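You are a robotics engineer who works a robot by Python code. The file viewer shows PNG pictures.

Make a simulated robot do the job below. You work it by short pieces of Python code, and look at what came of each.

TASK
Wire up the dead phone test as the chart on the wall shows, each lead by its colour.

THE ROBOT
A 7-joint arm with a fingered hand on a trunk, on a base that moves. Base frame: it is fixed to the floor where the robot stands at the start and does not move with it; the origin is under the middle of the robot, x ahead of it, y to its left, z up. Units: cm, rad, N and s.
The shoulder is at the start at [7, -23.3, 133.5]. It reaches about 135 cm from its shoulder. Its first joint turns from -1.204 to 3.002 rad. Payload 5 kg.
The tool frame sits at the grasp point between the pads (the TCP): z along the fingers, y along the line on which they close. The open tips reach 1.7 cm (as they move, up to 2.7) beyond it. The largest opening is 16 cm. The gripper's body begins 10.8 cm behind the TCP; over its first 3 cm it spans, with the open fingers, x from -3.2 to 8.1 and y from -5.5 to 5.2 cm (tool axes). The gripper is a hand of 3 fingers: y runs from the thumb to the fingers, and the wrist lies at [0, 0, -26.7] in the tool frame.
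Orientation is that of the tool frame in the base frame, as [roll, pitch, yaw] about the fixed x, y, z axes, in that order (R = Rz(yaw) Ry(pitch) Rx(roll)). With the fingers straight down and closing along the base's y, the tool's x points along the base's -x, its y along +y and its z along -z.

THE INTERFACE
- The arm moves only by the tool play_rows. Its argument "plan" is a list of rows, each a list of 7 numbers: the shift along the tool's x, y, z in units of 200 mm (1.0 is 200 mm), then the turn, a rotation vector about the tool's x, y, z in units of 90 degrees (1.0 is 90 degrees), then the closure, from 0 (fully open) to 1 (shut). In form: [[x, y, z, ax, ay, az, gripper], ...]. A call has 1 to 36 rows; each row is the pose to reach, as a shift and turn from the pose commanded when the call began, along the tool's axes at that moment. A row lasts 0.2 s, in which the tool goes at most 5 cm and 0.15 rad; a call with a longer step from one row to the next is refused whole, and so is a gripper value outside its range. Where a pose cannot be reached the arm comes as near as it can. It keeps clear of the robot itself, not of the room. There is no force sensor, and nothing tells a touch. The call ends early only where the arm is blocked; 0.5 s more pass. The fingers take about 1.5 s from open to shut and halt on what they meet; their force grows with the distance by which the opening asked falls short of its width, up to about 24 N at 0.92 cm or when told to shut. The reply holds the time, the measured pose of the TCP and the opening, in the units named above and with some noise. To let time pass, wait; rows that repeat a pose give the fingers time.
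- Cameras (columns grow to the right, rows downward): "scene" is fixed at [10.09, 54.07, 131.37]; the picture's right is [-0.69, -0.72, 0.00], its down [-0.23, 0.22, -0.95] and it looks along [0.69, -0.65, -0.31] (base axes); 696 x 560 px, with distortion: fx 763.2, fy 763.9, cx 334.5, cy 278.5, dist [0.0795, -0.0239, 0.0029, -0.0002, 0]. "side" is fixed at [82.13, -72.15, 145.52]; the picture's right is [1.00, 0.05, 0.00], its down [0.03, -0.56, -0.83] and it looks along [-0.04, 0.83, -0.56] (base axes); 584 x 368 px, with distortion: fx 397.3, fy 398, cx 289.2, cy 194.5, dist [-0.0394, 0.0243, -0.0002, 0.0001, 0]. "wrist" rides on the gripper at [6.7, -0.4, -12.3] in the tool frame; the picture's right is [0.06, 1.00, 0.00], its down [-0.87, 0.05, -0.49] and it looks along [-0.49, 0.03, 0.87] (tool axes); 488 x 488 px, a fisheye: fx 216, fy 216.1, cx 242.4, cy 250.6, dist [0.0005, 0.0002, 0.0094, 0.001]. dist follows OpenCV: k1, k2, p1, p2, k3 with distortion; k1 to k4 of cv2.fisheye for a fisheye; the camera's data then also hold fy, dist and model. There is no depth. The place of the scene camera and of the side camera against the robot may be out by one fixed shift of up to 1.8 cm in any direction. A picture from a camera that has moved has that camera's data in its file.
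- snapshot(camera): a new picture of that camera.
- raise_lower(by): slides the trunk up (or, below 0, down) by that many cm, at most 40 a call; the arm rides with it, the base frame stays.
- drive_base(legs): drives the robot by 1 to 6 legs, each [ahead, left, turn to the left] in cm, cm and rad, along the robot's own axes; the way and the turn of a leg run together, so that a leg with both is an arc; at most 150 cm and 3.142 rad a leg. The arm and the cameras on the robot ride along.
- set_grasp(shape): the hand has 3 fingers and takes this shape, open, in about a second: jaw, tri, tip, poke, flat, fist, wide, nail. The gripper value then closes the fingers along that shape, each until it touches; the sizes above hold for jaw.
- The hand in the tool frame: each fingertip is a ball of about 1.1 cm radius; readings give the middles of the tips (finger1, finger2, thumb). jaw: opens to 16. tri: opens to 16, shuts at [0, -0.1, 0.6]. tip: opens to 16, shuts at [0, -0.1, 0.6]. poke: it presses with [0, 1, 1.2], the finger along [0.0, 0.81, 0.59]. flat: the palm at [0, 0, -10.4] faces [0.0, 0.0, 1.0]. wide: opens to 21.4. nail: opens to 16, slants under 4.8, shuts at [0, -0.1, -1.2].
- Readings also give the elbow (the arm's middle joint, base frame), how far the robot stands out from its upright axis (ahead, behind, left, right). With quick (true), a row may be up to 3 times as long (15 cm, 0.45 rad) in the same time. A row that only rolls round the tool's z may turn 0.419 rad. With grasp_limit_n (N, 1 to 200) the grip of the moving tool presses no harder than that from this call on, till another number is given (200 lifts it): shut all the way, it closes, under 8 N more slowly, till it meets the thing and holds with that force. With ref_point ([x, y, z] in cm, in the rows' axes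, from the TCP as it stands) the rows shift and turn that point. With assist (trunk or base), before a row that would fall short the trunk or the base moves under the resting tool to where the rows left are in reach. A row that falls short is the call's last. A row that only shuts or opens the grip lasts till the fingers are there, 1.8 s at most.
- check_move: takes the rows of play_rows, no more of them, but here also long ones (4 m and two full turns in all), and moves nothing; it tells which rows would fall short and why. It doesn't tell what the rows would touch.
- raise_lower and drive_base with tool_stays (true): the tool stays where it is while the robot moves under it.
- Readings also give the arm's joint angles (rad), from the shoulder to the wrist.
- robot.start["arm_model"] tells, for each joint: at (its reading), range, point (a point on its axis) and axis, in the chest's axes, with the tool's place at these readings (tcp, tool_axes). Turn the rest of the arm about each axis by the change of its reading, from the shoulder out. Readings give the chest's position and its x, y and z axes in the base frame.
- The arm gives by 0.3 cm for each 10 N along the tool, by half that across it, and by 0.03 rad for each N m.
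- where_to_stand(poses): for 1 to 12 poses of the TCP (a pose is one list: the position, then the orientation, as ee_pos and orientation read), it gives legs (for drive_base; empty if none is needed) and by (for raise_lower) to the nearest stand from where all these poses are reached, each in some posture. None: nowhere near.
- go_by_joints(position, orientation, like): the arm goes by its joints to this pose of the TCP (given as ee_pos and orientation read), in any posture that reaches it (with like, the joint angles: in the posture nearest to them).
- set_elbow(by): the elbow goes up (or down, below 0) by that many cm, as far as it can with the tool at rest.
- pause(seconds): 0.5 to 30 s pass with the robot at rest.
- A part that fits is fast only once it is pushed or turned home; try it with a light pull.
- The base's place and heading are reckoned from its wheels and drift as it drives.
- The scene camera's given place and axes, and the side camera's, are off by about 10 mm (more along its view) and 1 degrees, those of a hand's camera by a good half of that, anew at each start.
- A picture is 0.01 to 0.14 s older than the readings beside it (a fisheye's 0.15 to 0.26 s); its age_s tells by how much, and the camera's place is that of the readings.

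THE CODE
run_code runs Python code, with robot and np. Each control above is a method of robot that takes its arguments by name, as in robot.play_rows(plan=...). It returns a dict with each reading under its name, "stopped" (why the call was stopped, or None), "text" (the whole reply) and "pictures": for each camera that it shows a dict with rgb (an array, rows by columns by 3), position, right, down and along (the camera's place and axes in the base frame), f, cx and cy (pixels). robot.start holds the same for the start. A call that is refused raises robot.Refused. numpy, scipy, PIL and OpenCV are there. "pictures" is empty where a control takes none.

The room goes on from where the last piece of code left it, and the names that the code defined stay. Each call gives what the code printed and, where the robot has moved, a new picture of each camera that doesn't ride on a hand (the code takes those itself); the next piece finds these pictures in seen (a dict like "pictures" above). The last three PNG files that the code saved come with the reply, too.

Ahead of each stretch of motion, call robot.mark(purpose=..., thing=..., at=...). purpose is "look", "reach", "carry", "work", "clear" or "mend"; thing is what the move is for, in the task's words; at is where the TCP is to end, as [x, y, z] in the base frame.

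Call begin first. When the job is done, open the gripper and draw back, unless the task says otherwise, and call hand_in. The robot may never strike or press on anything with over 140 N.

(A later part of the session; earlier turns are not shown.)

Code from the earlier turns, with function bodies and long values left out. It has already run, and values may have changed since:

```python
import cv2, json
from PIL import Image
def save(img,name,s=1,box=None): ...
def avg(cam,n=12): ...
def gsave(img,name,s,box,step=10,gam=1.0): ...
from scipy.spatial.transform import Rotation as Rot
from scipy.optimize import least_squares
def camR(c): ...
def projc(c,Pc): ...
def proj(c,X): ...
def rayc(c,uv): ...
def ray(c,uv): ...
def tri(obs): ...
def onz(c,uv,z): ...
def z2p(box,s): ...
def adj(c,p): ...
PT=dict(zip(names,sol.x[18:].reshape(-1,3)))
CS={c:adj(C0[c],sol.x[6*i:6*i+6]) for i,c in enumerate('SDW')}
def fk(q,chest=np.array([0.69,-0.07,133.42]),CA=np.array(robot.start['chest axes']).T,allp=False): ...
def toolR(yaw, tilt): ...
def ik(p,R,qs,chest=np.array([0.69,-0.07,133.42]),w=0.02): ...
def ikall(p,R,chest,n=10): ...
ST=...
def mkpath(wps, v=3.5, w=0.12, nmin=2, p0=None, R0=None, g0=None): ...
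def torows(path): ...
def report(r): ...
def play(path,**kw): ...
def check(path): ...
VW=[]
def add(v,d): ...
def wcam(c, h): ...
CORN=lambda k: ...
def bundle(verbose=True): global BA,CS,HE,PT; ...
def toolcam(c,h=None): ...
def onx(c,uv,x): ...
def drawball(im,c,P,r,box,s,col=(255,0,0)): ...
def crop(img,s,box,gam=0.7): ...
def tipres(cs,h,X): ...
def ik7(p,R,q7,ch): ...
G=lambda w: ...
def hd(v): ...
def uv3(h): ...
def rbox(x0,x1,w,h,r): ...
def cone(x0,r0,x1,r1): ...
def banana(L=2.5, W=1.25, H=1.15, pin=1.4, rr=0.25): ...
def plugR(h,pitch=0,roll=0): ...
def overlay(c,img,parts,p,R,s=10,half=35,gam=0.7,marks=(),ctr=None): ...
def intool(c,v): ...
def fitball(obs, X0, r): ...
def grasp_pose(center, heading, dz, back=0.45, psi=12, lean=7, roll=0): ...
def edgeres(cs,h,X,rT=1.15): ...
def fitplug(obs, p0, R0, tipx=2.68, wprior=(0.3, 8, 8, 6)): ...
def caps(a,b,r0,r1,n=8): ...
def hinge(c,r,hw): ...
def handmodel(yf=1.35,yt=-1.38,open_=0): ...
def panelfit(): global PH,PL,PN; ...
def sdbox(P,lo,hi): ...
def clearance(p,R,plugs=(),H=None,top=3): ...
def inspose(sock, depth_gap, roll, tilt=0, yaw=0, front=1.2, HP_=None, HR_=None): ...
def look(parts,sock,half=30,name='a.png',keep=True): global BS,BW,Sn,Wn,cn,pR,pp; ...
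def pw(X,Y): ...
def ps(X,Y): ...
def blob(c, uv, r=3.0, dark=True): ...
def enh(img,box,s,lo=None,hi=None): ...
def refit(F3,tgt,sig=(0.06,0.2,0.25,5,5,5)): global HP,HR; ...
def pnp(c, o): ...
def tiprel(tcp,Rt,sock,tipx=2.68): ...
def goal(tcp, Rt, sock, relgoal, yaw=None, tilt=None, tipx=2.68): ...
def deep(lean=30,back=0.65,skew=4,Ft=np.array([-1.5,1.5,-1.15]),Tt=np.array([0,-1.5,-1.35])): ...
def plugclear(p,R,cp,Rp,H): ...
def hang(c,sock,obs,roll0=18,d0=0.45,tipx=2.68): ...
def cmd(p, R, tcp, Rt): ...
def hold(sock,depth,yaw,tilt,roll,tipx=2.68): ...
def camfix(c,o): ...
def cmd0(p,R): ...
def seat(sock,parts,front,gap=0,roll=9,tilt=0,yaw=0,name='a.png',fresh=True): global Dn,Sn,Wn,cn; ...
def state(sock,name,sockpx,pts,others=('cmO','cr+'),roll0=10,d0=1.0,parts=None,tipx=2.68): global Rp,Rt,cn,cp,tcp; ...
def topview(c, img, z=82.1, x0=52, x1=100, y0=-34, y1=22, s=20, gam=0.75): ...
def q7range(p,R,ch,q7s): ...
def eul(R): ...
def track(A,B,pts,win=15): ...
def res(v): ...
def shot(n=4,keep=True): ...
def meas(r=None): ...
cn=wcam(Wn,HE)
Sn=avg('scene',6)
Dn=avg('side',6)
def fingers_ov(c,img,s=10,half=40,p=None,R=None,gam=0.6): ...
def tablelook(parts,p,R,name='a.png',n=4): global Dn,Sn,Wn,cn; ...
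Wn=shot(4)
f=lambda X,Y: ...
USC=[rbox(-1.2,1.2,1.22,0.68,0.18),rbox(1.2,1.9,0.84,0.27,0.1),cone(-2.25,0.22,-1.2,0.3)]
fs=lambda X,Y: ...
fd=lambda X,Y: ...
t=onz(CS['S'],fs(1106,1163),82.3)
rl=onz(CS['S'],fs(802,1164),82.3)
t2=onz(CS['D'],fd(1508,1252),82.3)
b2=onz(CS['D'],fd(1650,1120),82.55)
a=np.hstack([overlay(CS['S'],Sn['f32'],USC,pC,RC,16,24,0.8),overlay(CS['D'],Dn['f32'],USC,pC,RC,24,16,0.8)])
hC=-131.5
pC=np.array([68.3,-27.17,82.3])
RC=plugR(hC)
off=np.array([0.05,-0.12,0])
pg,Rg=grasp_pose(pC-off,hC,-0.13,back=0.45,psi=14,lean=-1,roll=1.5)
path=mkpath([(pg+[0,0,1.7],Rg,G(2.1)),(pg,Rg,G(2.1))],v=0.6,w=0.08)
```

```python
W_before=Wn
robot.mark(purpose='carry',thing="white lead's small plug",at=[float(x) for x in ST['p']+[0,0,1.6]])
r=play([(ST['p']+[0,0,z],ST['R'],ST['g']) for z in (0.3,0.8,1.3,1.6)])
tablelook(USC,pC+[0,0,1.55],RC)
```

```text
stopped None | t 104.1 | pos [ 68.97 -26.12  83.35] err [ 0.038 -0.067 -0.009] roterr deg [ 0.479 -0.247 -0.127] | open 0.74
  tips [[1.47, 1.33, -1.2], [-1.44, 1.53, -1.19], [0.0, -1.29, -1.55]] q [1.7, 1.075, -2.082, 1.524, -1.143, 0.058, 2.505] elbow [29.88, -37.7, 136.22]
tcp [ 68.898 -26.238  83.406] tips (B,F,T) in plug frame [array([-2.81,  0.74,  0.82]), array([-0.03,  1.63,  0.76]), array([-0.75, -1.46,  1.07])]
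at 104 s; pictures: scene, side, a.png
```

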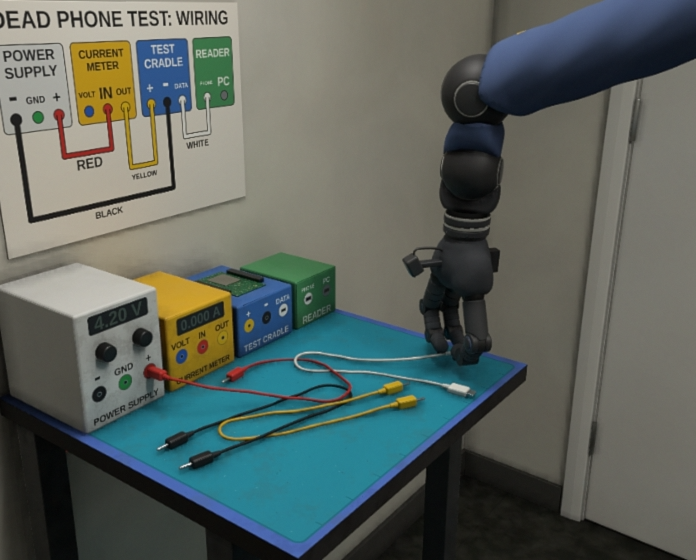

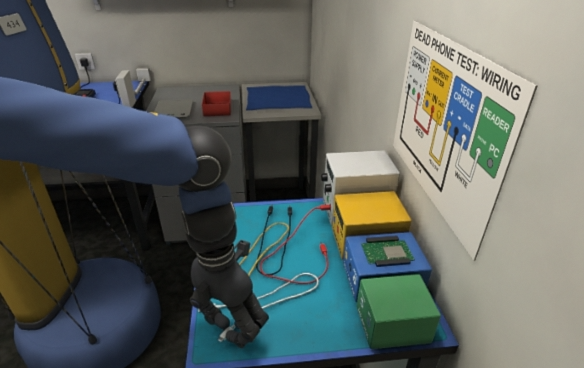

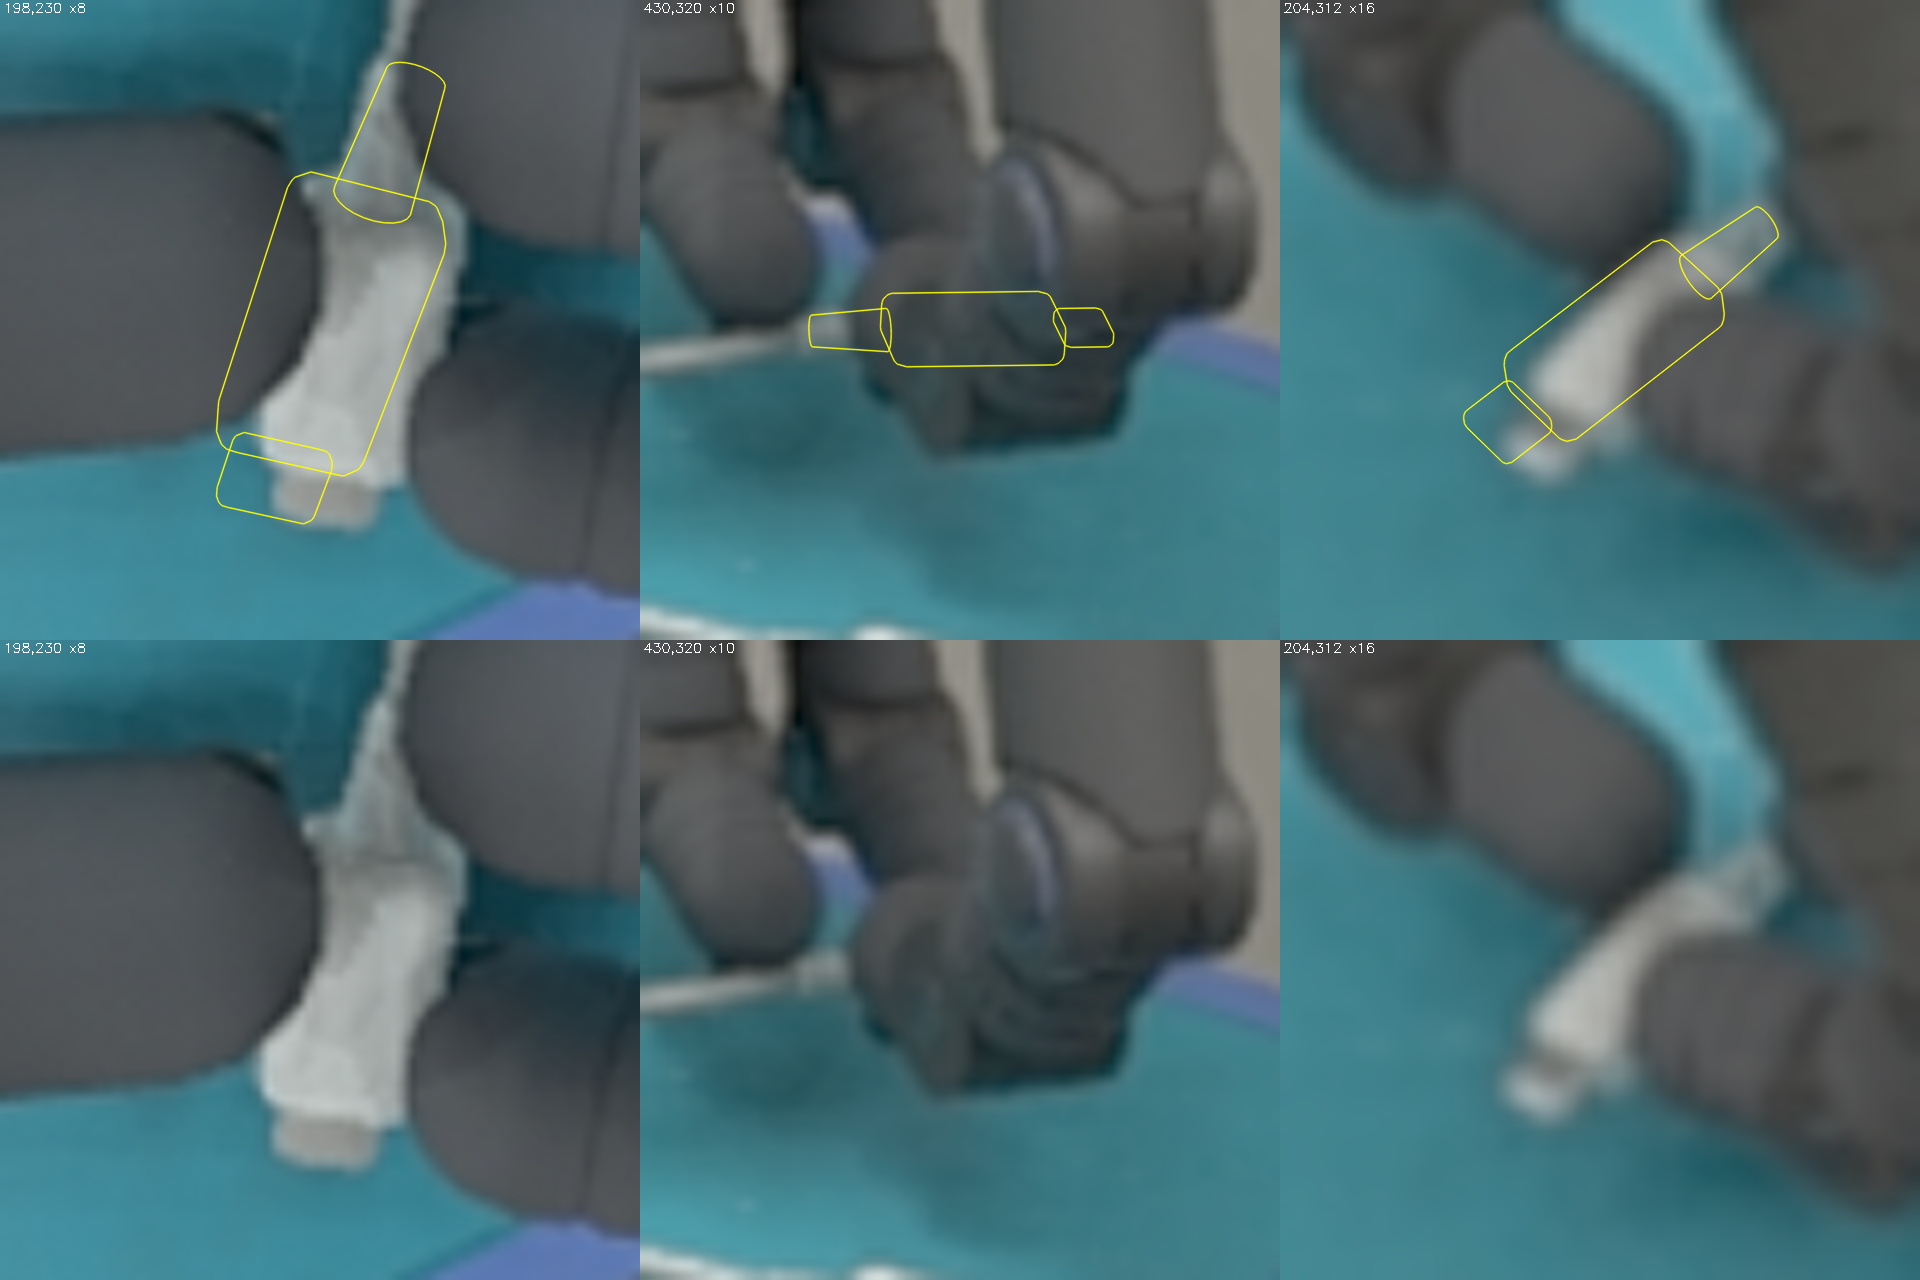

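```python
fw=lambda X,Y:np.array([198+(X+0.5)/8-0.5,230+(Y-640+0.5)/8-0.5])
HP=np.array([-1.2,0.05,-0.38]); HR=np.diag([-1.,1,-1])@plugR(-4,0,0)
def edgefit(c,img,parts,p0,R0,occ=(),sig=(0.3,0.3,0.3,5,5,5),it=4,rng=2.0,sign=None,mask=None,verbose=True):
    # fits the outline of convex parts to picture edges; occ: spheres (centre, radius) that hide it
    v=np.zeros(6); pose=lambda v:(p0+R0@v[:3],R0@Rot.from_rotvec(np.radians(v[3:])).as_matrix())
    F=img[...,0]-0.5*img[...,2] if sign is None else sign(img)
    from scipy.ndimage import map_coordinates
    for k in range(it):
        p,R=pose(v); hulls=[]; obs=[]
        for P in parts:
            uv=proj(c,P@R.T+p).astype(np.float32); idx=cv2.convexHull(uv,returnPoints=False).ravel(); hulls.append((uv,idx))
        for pi,(uv,idx) in enumerate(hulls):
            cen=uv[idx].mean(0)
            for a,b in zip(idx,np.roll(idx,-1)):
                L=np.linalg.norm(uv[b]-uv[a])
                if L<1e-3: continue
                n=np.array([uv[b][1]-uv[a][1],uv[a][0]-uv[b][0]])/L; n=n*np.sign(n@(uv[a]-cen)); m=max(1,int(round(L)))
                for t in (np.arange(m)+0.5)/m:
                    u=uv[a]*(1-t)+uv[b]*t; X=parts[pi][a]*(1-t)+parts[pi][b]*t
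                    if any(cv2.pointPolygonTest(h[0][h[1]],(float(u[0]),float(u[1])),True)>-1.0 for j,h in enumerate(hulls) if j!=pi): continue
                    if X[0]<-2.1: continue
                    d=ray(c,u)
                    if any(np.linalg.norm(np.cross(o-c['position'],d))<r_ for o,r_ in occ): continue
                    if mask is not None and not mask(u): continue
                    s_=np.linspace(-rng-1,rng+1,int(8*(rng+1))+1); g=map_coordinates(F,[u[1]+s_*n[1],u[0]+s_*n[0]],order=3,mode='nearest',prefilter=False); dg=-np.gradient(g,s_); ok=np.abs(s_)<=rng
                    j=np.argmax(np.where(ok,dg,-1e9))
                    if dg[j]<3: continue
                    w=np.clip(dg-0.5*dg[j],0,None)*(np.abs(s_-s_[j])<1.3); obs.append((X,n,u+n*(w@s_/w.sum()),min(1,L/m)))
        X=np.array([o[0] for o in obs]); N=np.array([o[1] for o in obs]); U=np.array([o[2] for o in obs]); Wt=np.sqrt([o[3] for o in obs])
        def res(v):
            p,R=pose(v); return np.r_[Wt*(((proj(c,X@R.T+p)-U)*N).sum(1))/0.8,v/np.array(sig)]
        s=least_squares(res,v,loss='soft_l1'); v=s.x
    if verbose: print('edge fit change',v.round(2),'n',len(X),'rms px %.2f'%(0.8*np.sqrt(np.mean(s.fun[:-6]**2))),'mean %.2f'%(0.8*np.mean(s.fun[:-6])))
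    return pose(v)
def occl(tips,r=1.22):
    B,F_,T_=tips; o=[]
    for t,sg in((B,1),(F_,1),(T_,-1)):
        for k in np.linspace(0,2.6,6): o.append((t+np.array([0,sg*k,-0.25*k]),r+(0.05 if sg<0 else 0)))
        o.append((t+np.array([0.3,-sg*0.3,0.9]),0.55))
    return o
tc=toolcam(Wn)
HP,HR=edgefit(tc,Wn['f32'],USC,HP,HR,occl(Wn['tips']),sig=(0.3,0.3,0.08,4,6,3)); print(HP,HR[:,0],HR[:,1])
pp=Wn['tcp']+Wn['Rt']@HP; pR=Wn['Rt']@HR
a=np.hstack([overlay(tc,Wn['f32'],USC,HP,HR,12,36,0.7),overlay(CS['D'],Dn['f32'],USC,pp,pR,24,18,0.7)]); Image.fromarray(a).save('a.png')
pe,Re=inspose(PT['crD'],0.7+1.6,0); print(pe,hd(-Re[:,0]))
y0=hd(-ST['R'][:,0]); y1=hd(-Re[:,0])
wps=[(np.array([70.5,-25.6,86.5]),toolR(y0+18,0),ST['g']),(np.array([77,-22.5,88.5]),toolR(y0+0.55*(y1-y0),0),ST['g']),(np.array([84,-17.6,87.5]),toolR(y1-12,0),ST['g']),(pe,Re,ST['g'])]
path=mkpath(wps,v=2.2,w=0.11); print(len(path)); check(path)
```

```text
edge fit change [-0.12  0.08  0.06 -0.49 -3.05 -1.24] n 57 rms px 0.36 mean -0.13
[-1.09   0.142 -0.443] [-0.994 -0.091 -0.053] [-0.092  0.996  0.008]
[ 88.445 -16.171  85.924] 13.96565502070369
25
every row is in reach
fingertips at the last pose, as now bent (base frame): [[87.0, -15.6, 87.4], [89.8, -14.6, 87.3], [89.0, -17.8, 87.6]]
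at 104 s; pictures: scene, side, a.png
```

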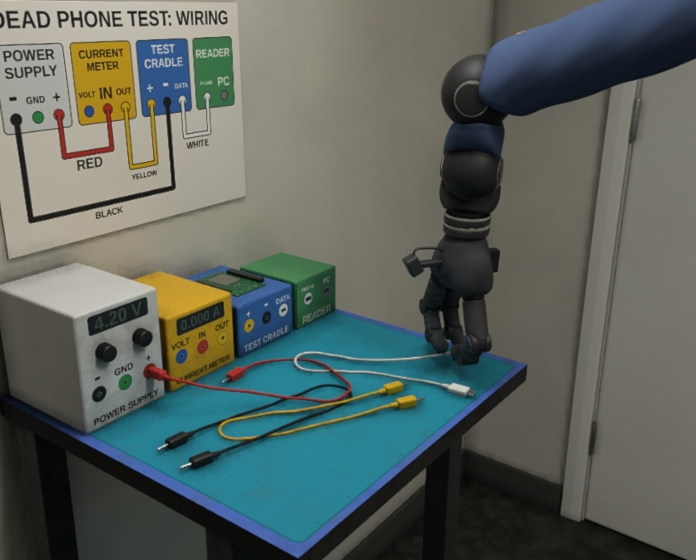

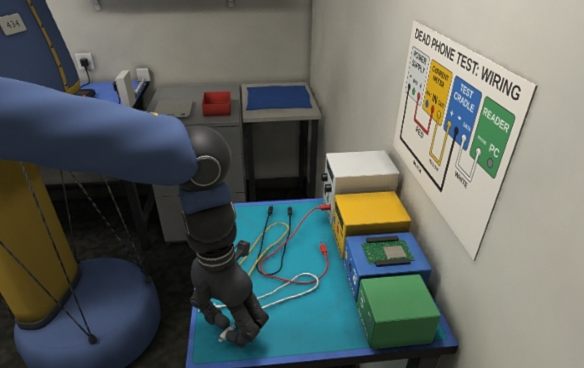

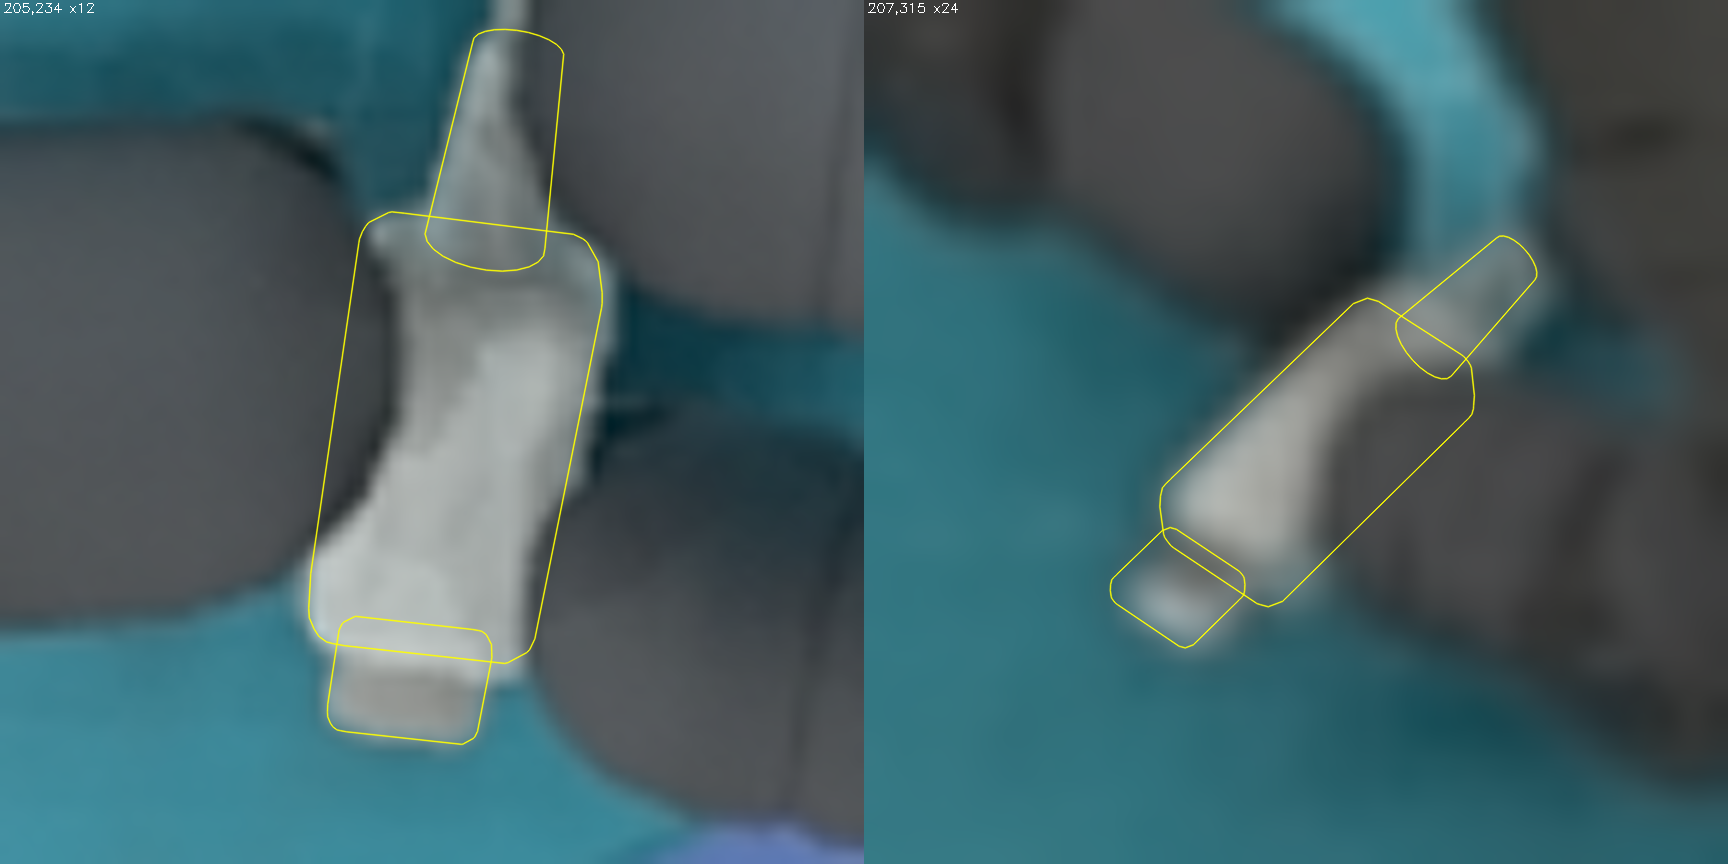

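```python
robot.mark(purpose='carry',thing="white lead's small plug to the cradle's DATA socket",at=[float(x) for x in pe])
r=play(path)
def look3(parts,sock,half=36):
    global Wn,Sn,Dn,cn,pp,pR,BW,BD,BS
    Wn=shot(6); Sn=avg('scene',4); Dn=avg('side',12); cn=wcam(Wn,HE); pp=Wn['tcp']+Wn['Rt']@HP; pR=Wn['Rt']@HR
    ctr=(pp+np.array(sock))/2
    def bx(c,h_):
        u=proj(c,ctr)[0]; return np.array([int(u[0]-h_),int(u[1]-h_),int(u[0]-h_)+2*h_,int(u[1]-h_)+2*h_])
    BW=bx(cn,36); BD=bx(CS['D'],18)
    Image.fromarray(np.hstack([crop(Wn['f32'],12,BW,0.8),crop(Dn['f32'],24,BD,0.7)])).save('a.png')
    ov=np.hstack([overlay(cn,Wn['f32'],parts,pp,pR,8,36,marks=[sock],ctr=ctr),overlay(CS['D'],Dn['f32'],parts,pp,pR,16,18,gam=0.7,marks=[sock],ctr=ctr),overlay(CS['S'],Sn['f32'],parts,pp,pR,12,24,gam=0.6,marks=[sock],ctr=ctr)])
    Image.fromarray(ov).save('o.png'); print('tcp',Wn['tcp'],'boxes',BW,BD)
pw=lambda X,Y:np.array([BW[0]+(X+0.5)/12-0.5,BW[1]+(Y+0.5)/12-0.5])
pd=lambda X,Y:np.array([BD[0]+(X-864+0.5)/24-0.5,BD[1]+(Y+0.5)/24-0.5])
look3(USC,PT['crD'])
Image.fromarray(crop(Wn['f32'],2,[0,0,488,488],0.8)).save('w.png')
```

```text
stopped None | t 109.6 | pos [ 88.61 -16.36  86.21] err [ 0.165 -0.189  0.286] roterr deg [ 0.05  -0.242  0.106] | open 0.73
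  tips [[1.47, 1.33, -1.2], [-1.44, 1.53, -1.19], [0.0, -1.29, -1.55]] q [1.682, 0.574, -2.227, 0.929, -1.175, 0.435, 0.152] elbow [48.6, -17.79, 137.1]
tcp [ 88.686 -16.325  86.113] boxes [203 254 275 326] [328 262 364 298]
at 110 s; pictures: scene, side, a.png, o.png, w.png
```

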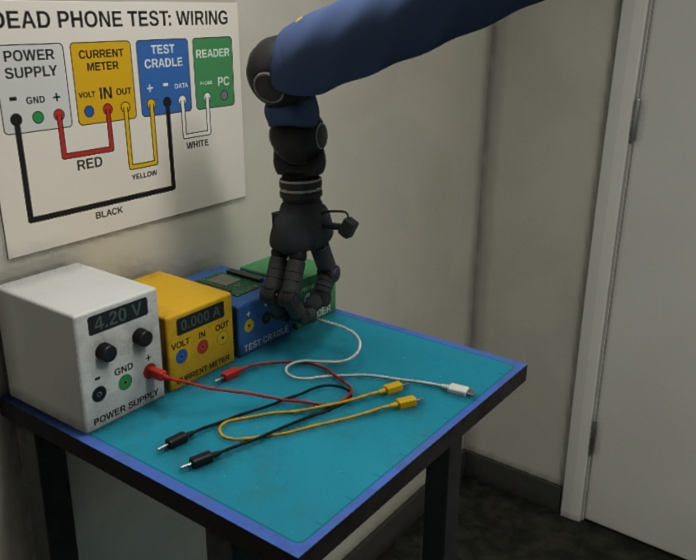

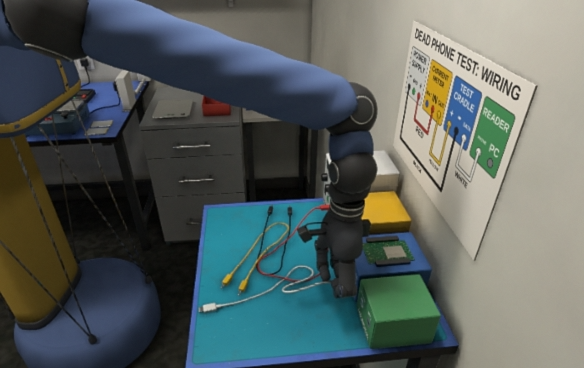

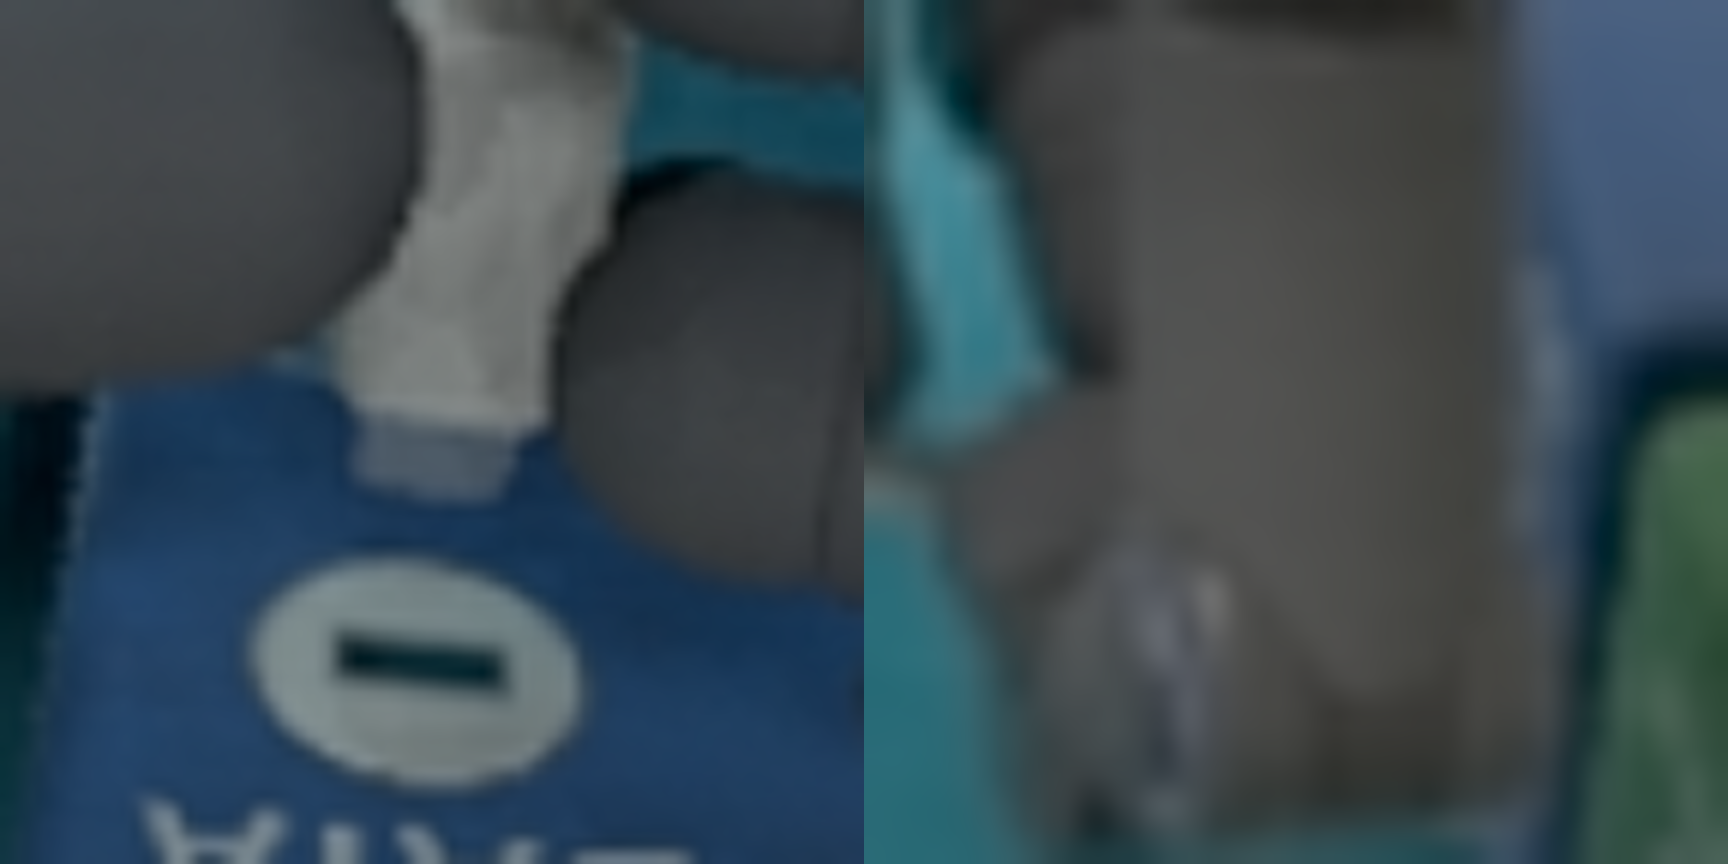

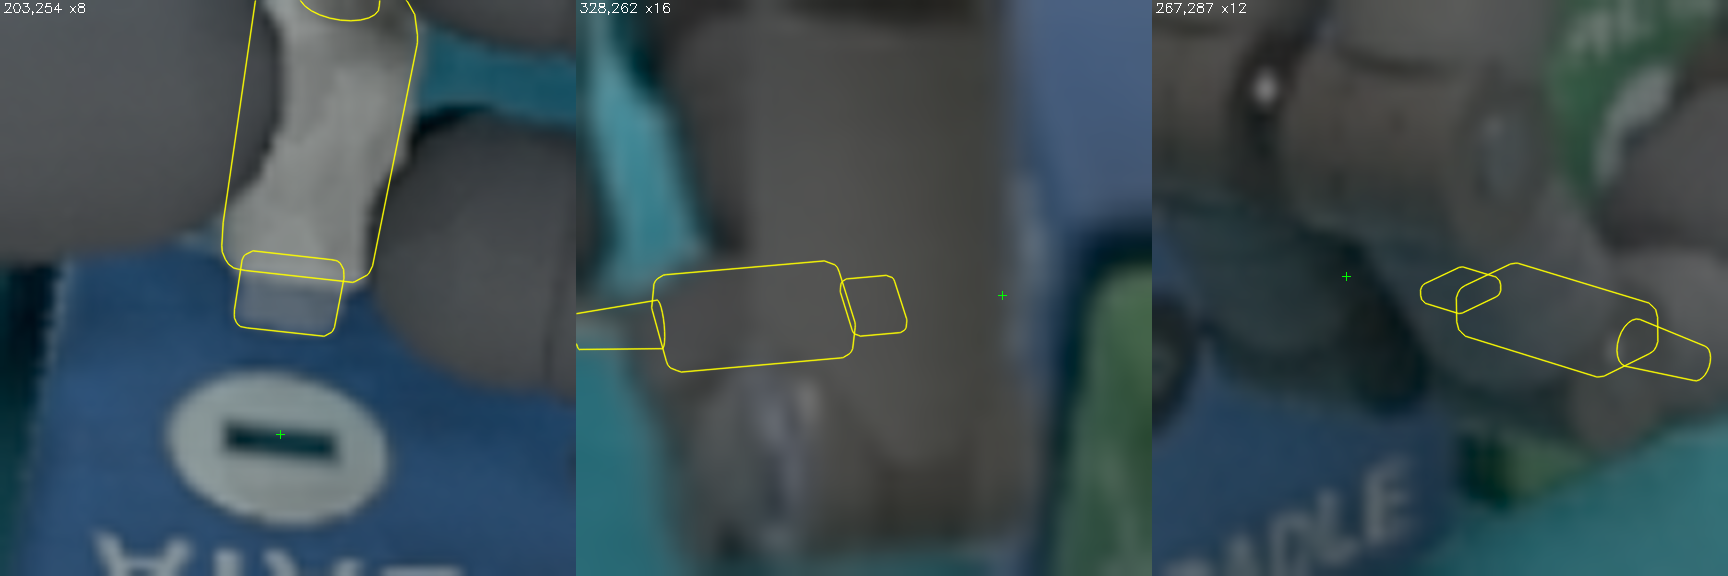

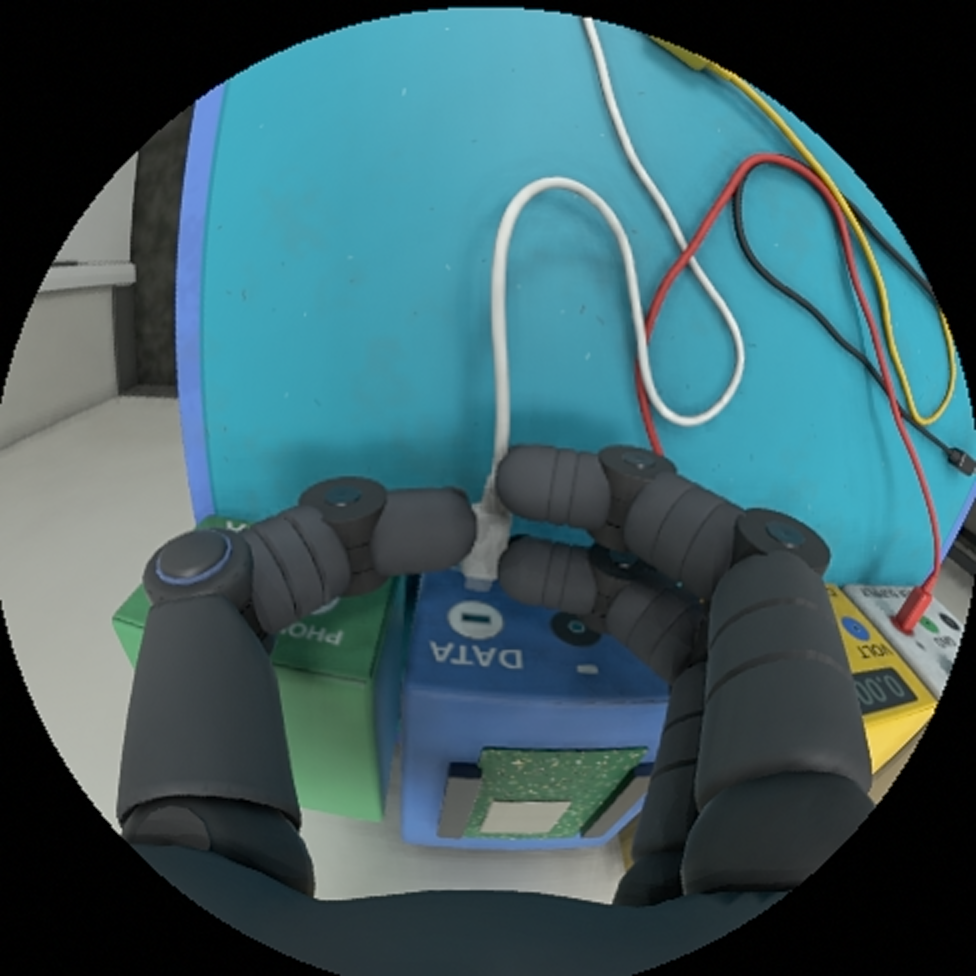

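```python
for i in range(38,len(VW)): print(i,VW[i]['tcp'].round(2),VW[i]['tips'].tolist())
ims=[]
for i in (39,40,41,42):
    im=crop(VW[i]['f32'],10,[215,235,263,315],0.8); ims.append(im)
Image.fromarray(np.hstack(ims)).save('a.png')
```

```text
38 [ 69.45 -26.19  84.93] [[1.43, 0.58, -1.21], [-1.48, 0.9, -1.28], [0.04, -1.15, -1.23]]
39 [ 68.97 -26.11  81.8 ] [[1.53, 2.16, -1.25], [-1.52, 2.13, -1.15], [0.02, -2.23, -1.43]]
40 [ 68.96 -26.11  81.81] [[1.49, 1.39, -1.3], [-1.56, 1.57, -1.28], [0.0, -1.29, -1.55]]
41 [ 68.9  -26.24  83.41] [[1.47, 1.33, -1.2], [-1.44, 1.53, -1.19], [0.0, -1.29, -1.55]]
42 [ 88.69 -16.32  86.11] [[1.47, 1.33, -1.2], [-1.44, 1.53, -1.19], [0.0, -1.29, -1.55]]
at 110 s; pictures: a.png
```

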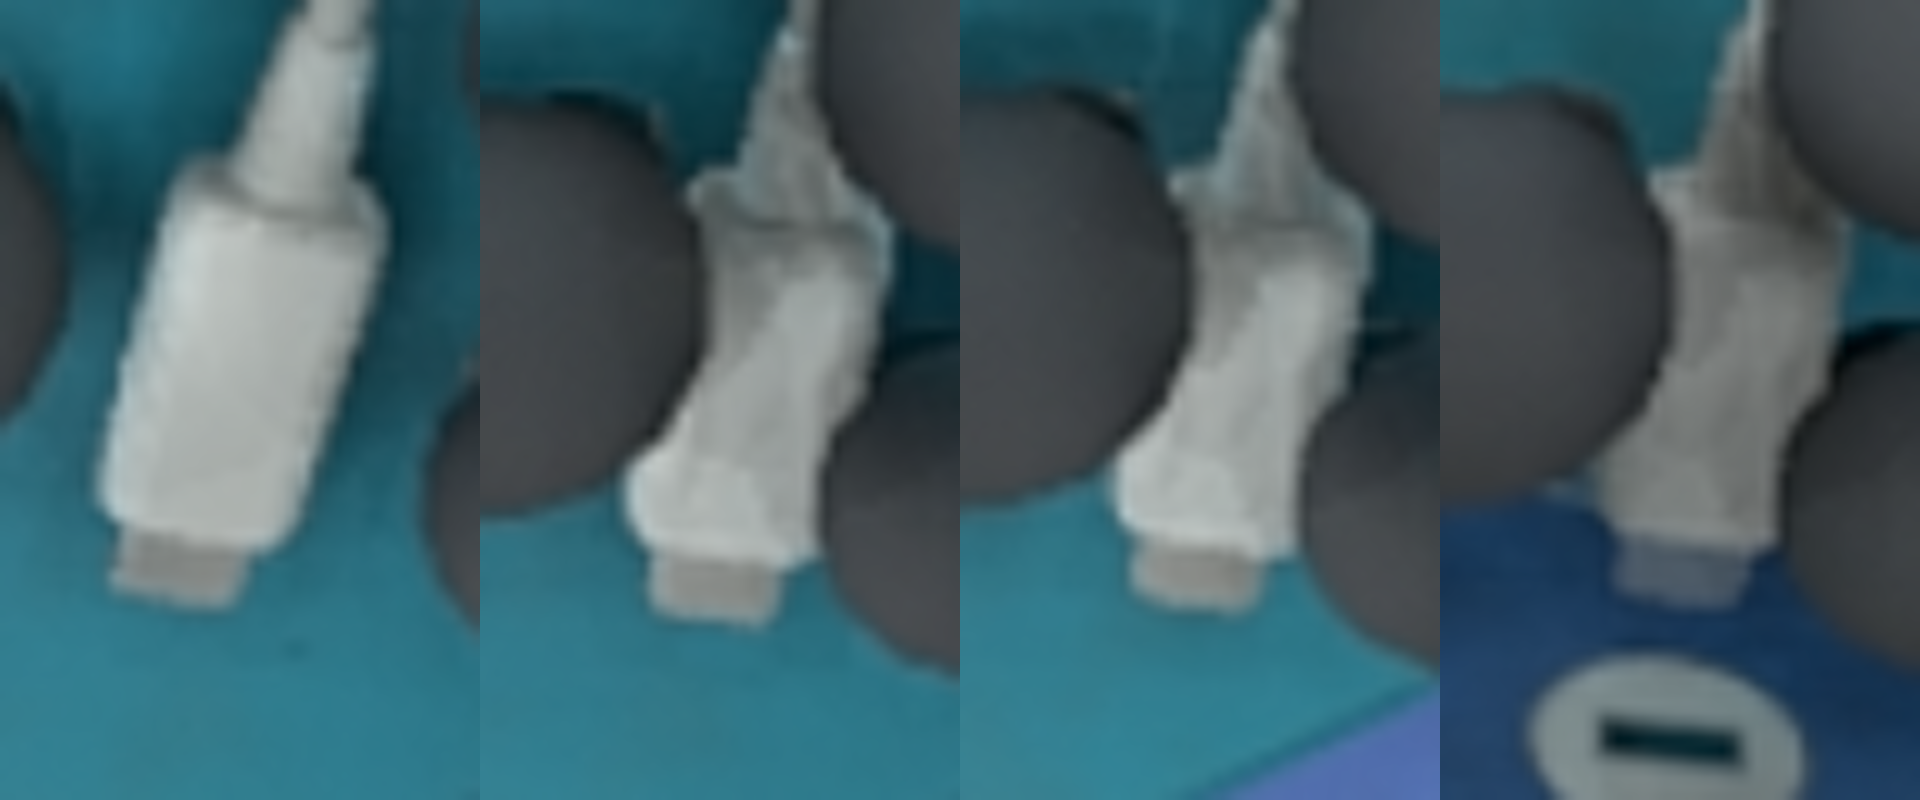

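```python
tc=toolcam(Wn); TIPC=1.9
tt=onz(tc,np.array([215+(1678-1440+0.5)/10-0.5,235+(604+0.5)/10-0.5]),-0.44-0.125); print('tip top',tt)
HR=np.diag([-1.,1,-1])@plugR(-5.2,0,0); HP=tt+[0,0,0.125]-HR[:,0]*TIPC; print(HP)
o={'crD':pw(421,661),'cr-':blob(Wn,proj(cn,PT['cr-'])[0]+[0,1],2.2)}; print(o,proj(cn,PT['cr-']))
cn,tcp,Rt=camfix(Wn,o)
rel=tiprel(tcp,Rt,PT['crD'],TIPC)
Fp=np.array([PN,PL,[0,0,1]])
sl=Fp@Rt@(HP+HR[:,0]*TIPC-tc['position']); sl/=np.linalg.norm(sl); print('sight line',sl)
p1,R1=goal(tcp,Rt,PT['crD'],-0.4*sl,0,0,TIPC); print(p1-ST['p'])
robot.mark(purpose='carry',thing="white lead's small plug to the cradle's DATA socket",at=[float(x) for x in p1])
r=play(mkpath([(p1,R1,ST['g'])],v=0.5)+[(p1,R1,ST['g'])])
look3(USC,PT['crD'])
```

```text
tip top [-3.012  0.003 -0.565]
[-1.12   0.175 -0.44 ]
{'crD': array([237.625, 308.625]), 'cr-': array([288.016, 313.085])} [[288.088 312.047]]
shift [-0.049 -0.014 -0.036] res [-0.1  0.3  0.1 -0.6]
tip rel (in,left,up) [-1.414 -0.142  0.053] yaw 0.3 tilt -2.9
sight line [ 0.615  0.083 -0.784]
[1.152 0.304 0.107]
stopped None | t 111.0 | pos [ 89.65 -16.07  86.09] err [ 0.053 -0.202  0.059] roterr deg [ 0.101 -0.046 -0.026] | open 0.71
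  tips [[1.54, 1.34, -1.38], [-1.44, 1.53, -1.19], [0.0, -1.29, -1.55]] q [1.681, 0.593, -2.203, 0.949, -1.136, 0.398, 0.18] elbow [48.4, -18.51, 137.42]
tcp [ 89.808 -16.052  86.176] boxes [204 246 276 318] [331 261 367 297]
at 111 s; pictures: scene, side, a.png, o.png
```

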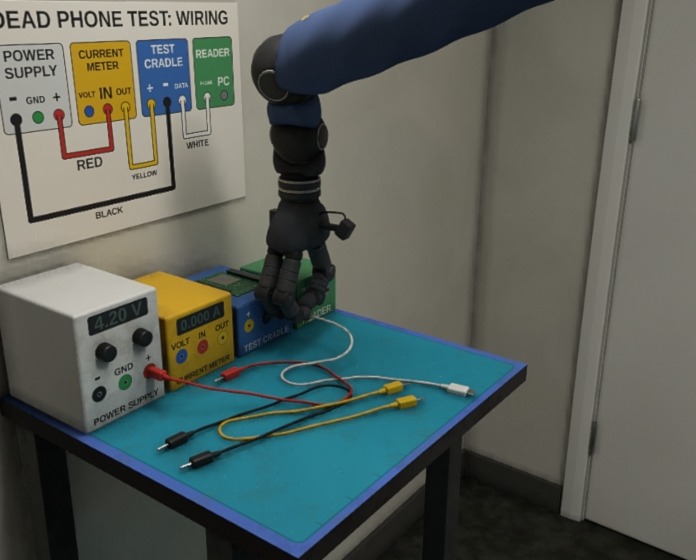

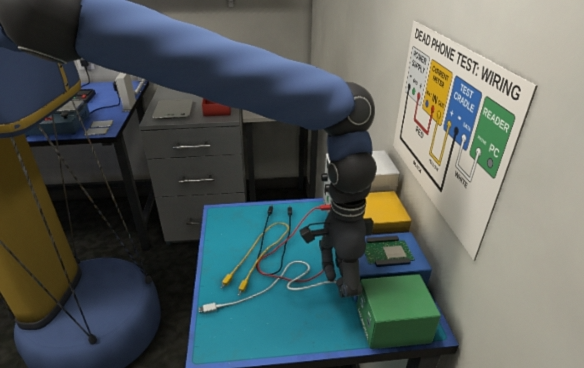

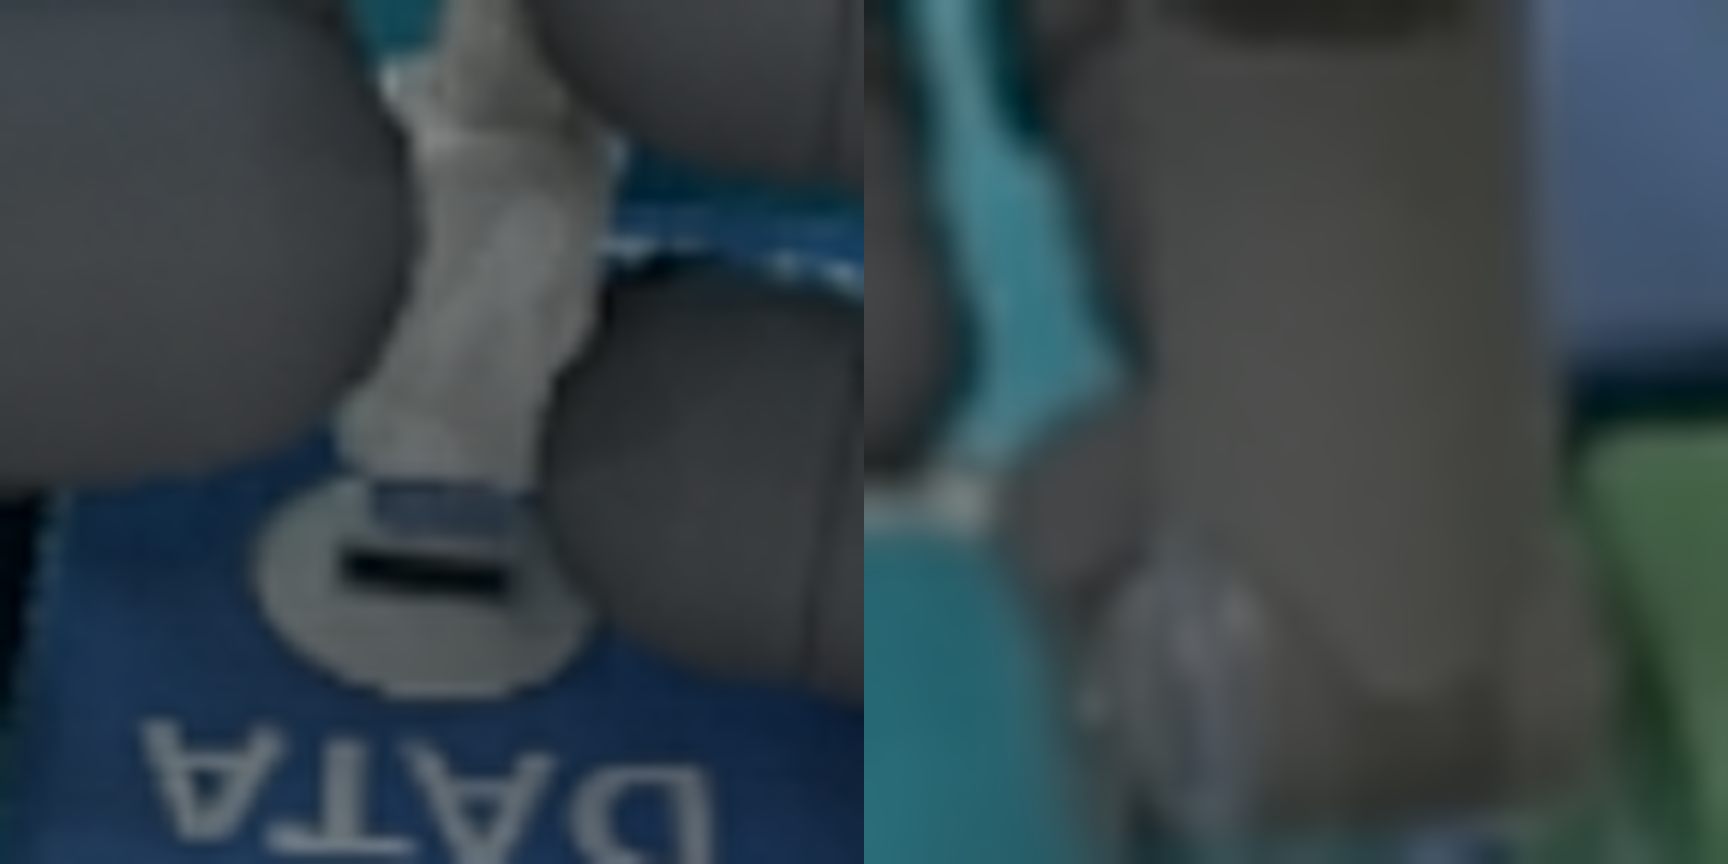

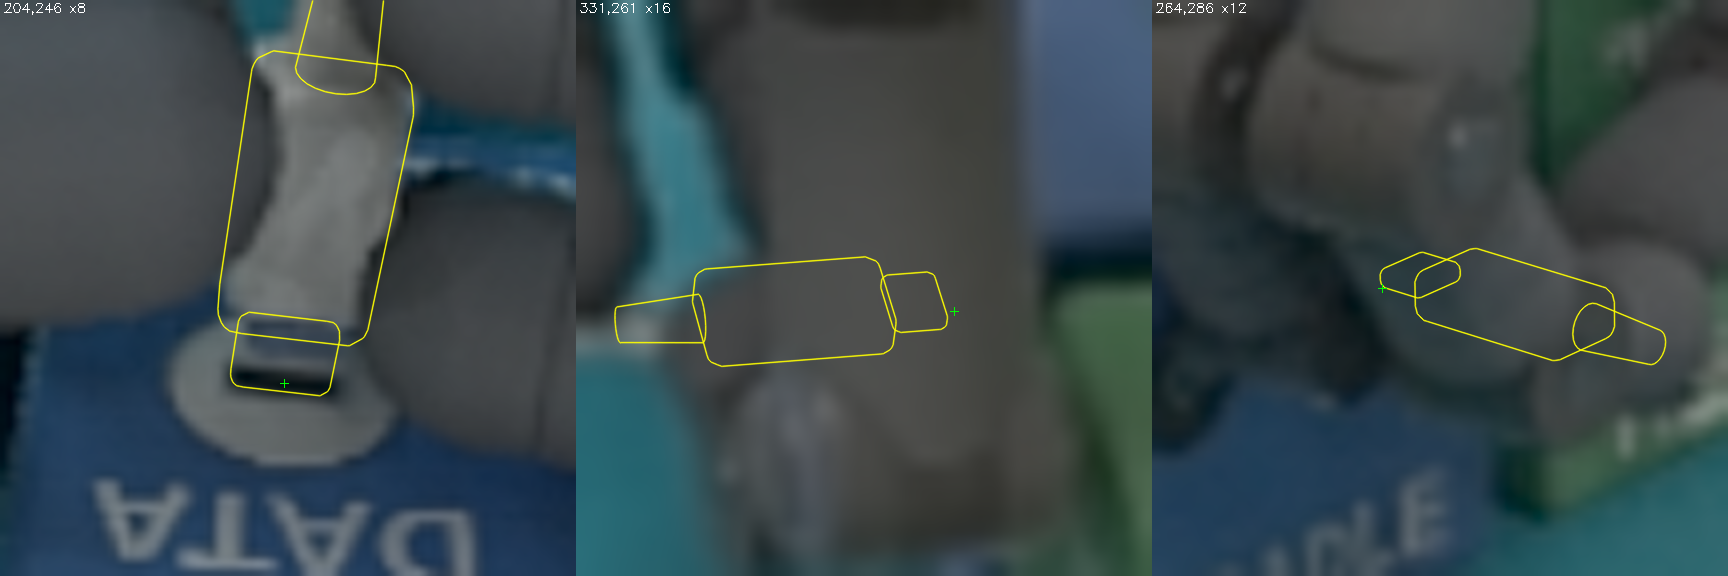

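```python
ims=[enh(VW[i]['f32'],[210,205,275,315],10,10,170) for i in (41,42,43)]
Image.fromarray(np.hstack(ims)).save('a.png')
u=proj(CS['S'],pp)[0].astype(int); v=proj(CS['D'],pp)[0].astype(int)
Sn=avg('scene',16); Dn=avg('side',16)
Image.fromarray(np.hstack([enh(Sn['f32'],[u[0]-40,u[1]-30,u[0]+50,u[1]+40],11,0,140),enh(Dn['f32'],[v[0]-32,v[1]-18,v[0]+16,v[1]+20],20,0,160)[:760].repeat(1,0) if False else cv2.resize(enh(Dn['f32'],[v[0]-32,v[1]-18,v[0]+16,v[1]+20],20,0,160),(972,770))])).save('b.png'); print(u,v)
```

```text
[293 310] [344 279]
at 111 s; pictures: a.png, b.png
```

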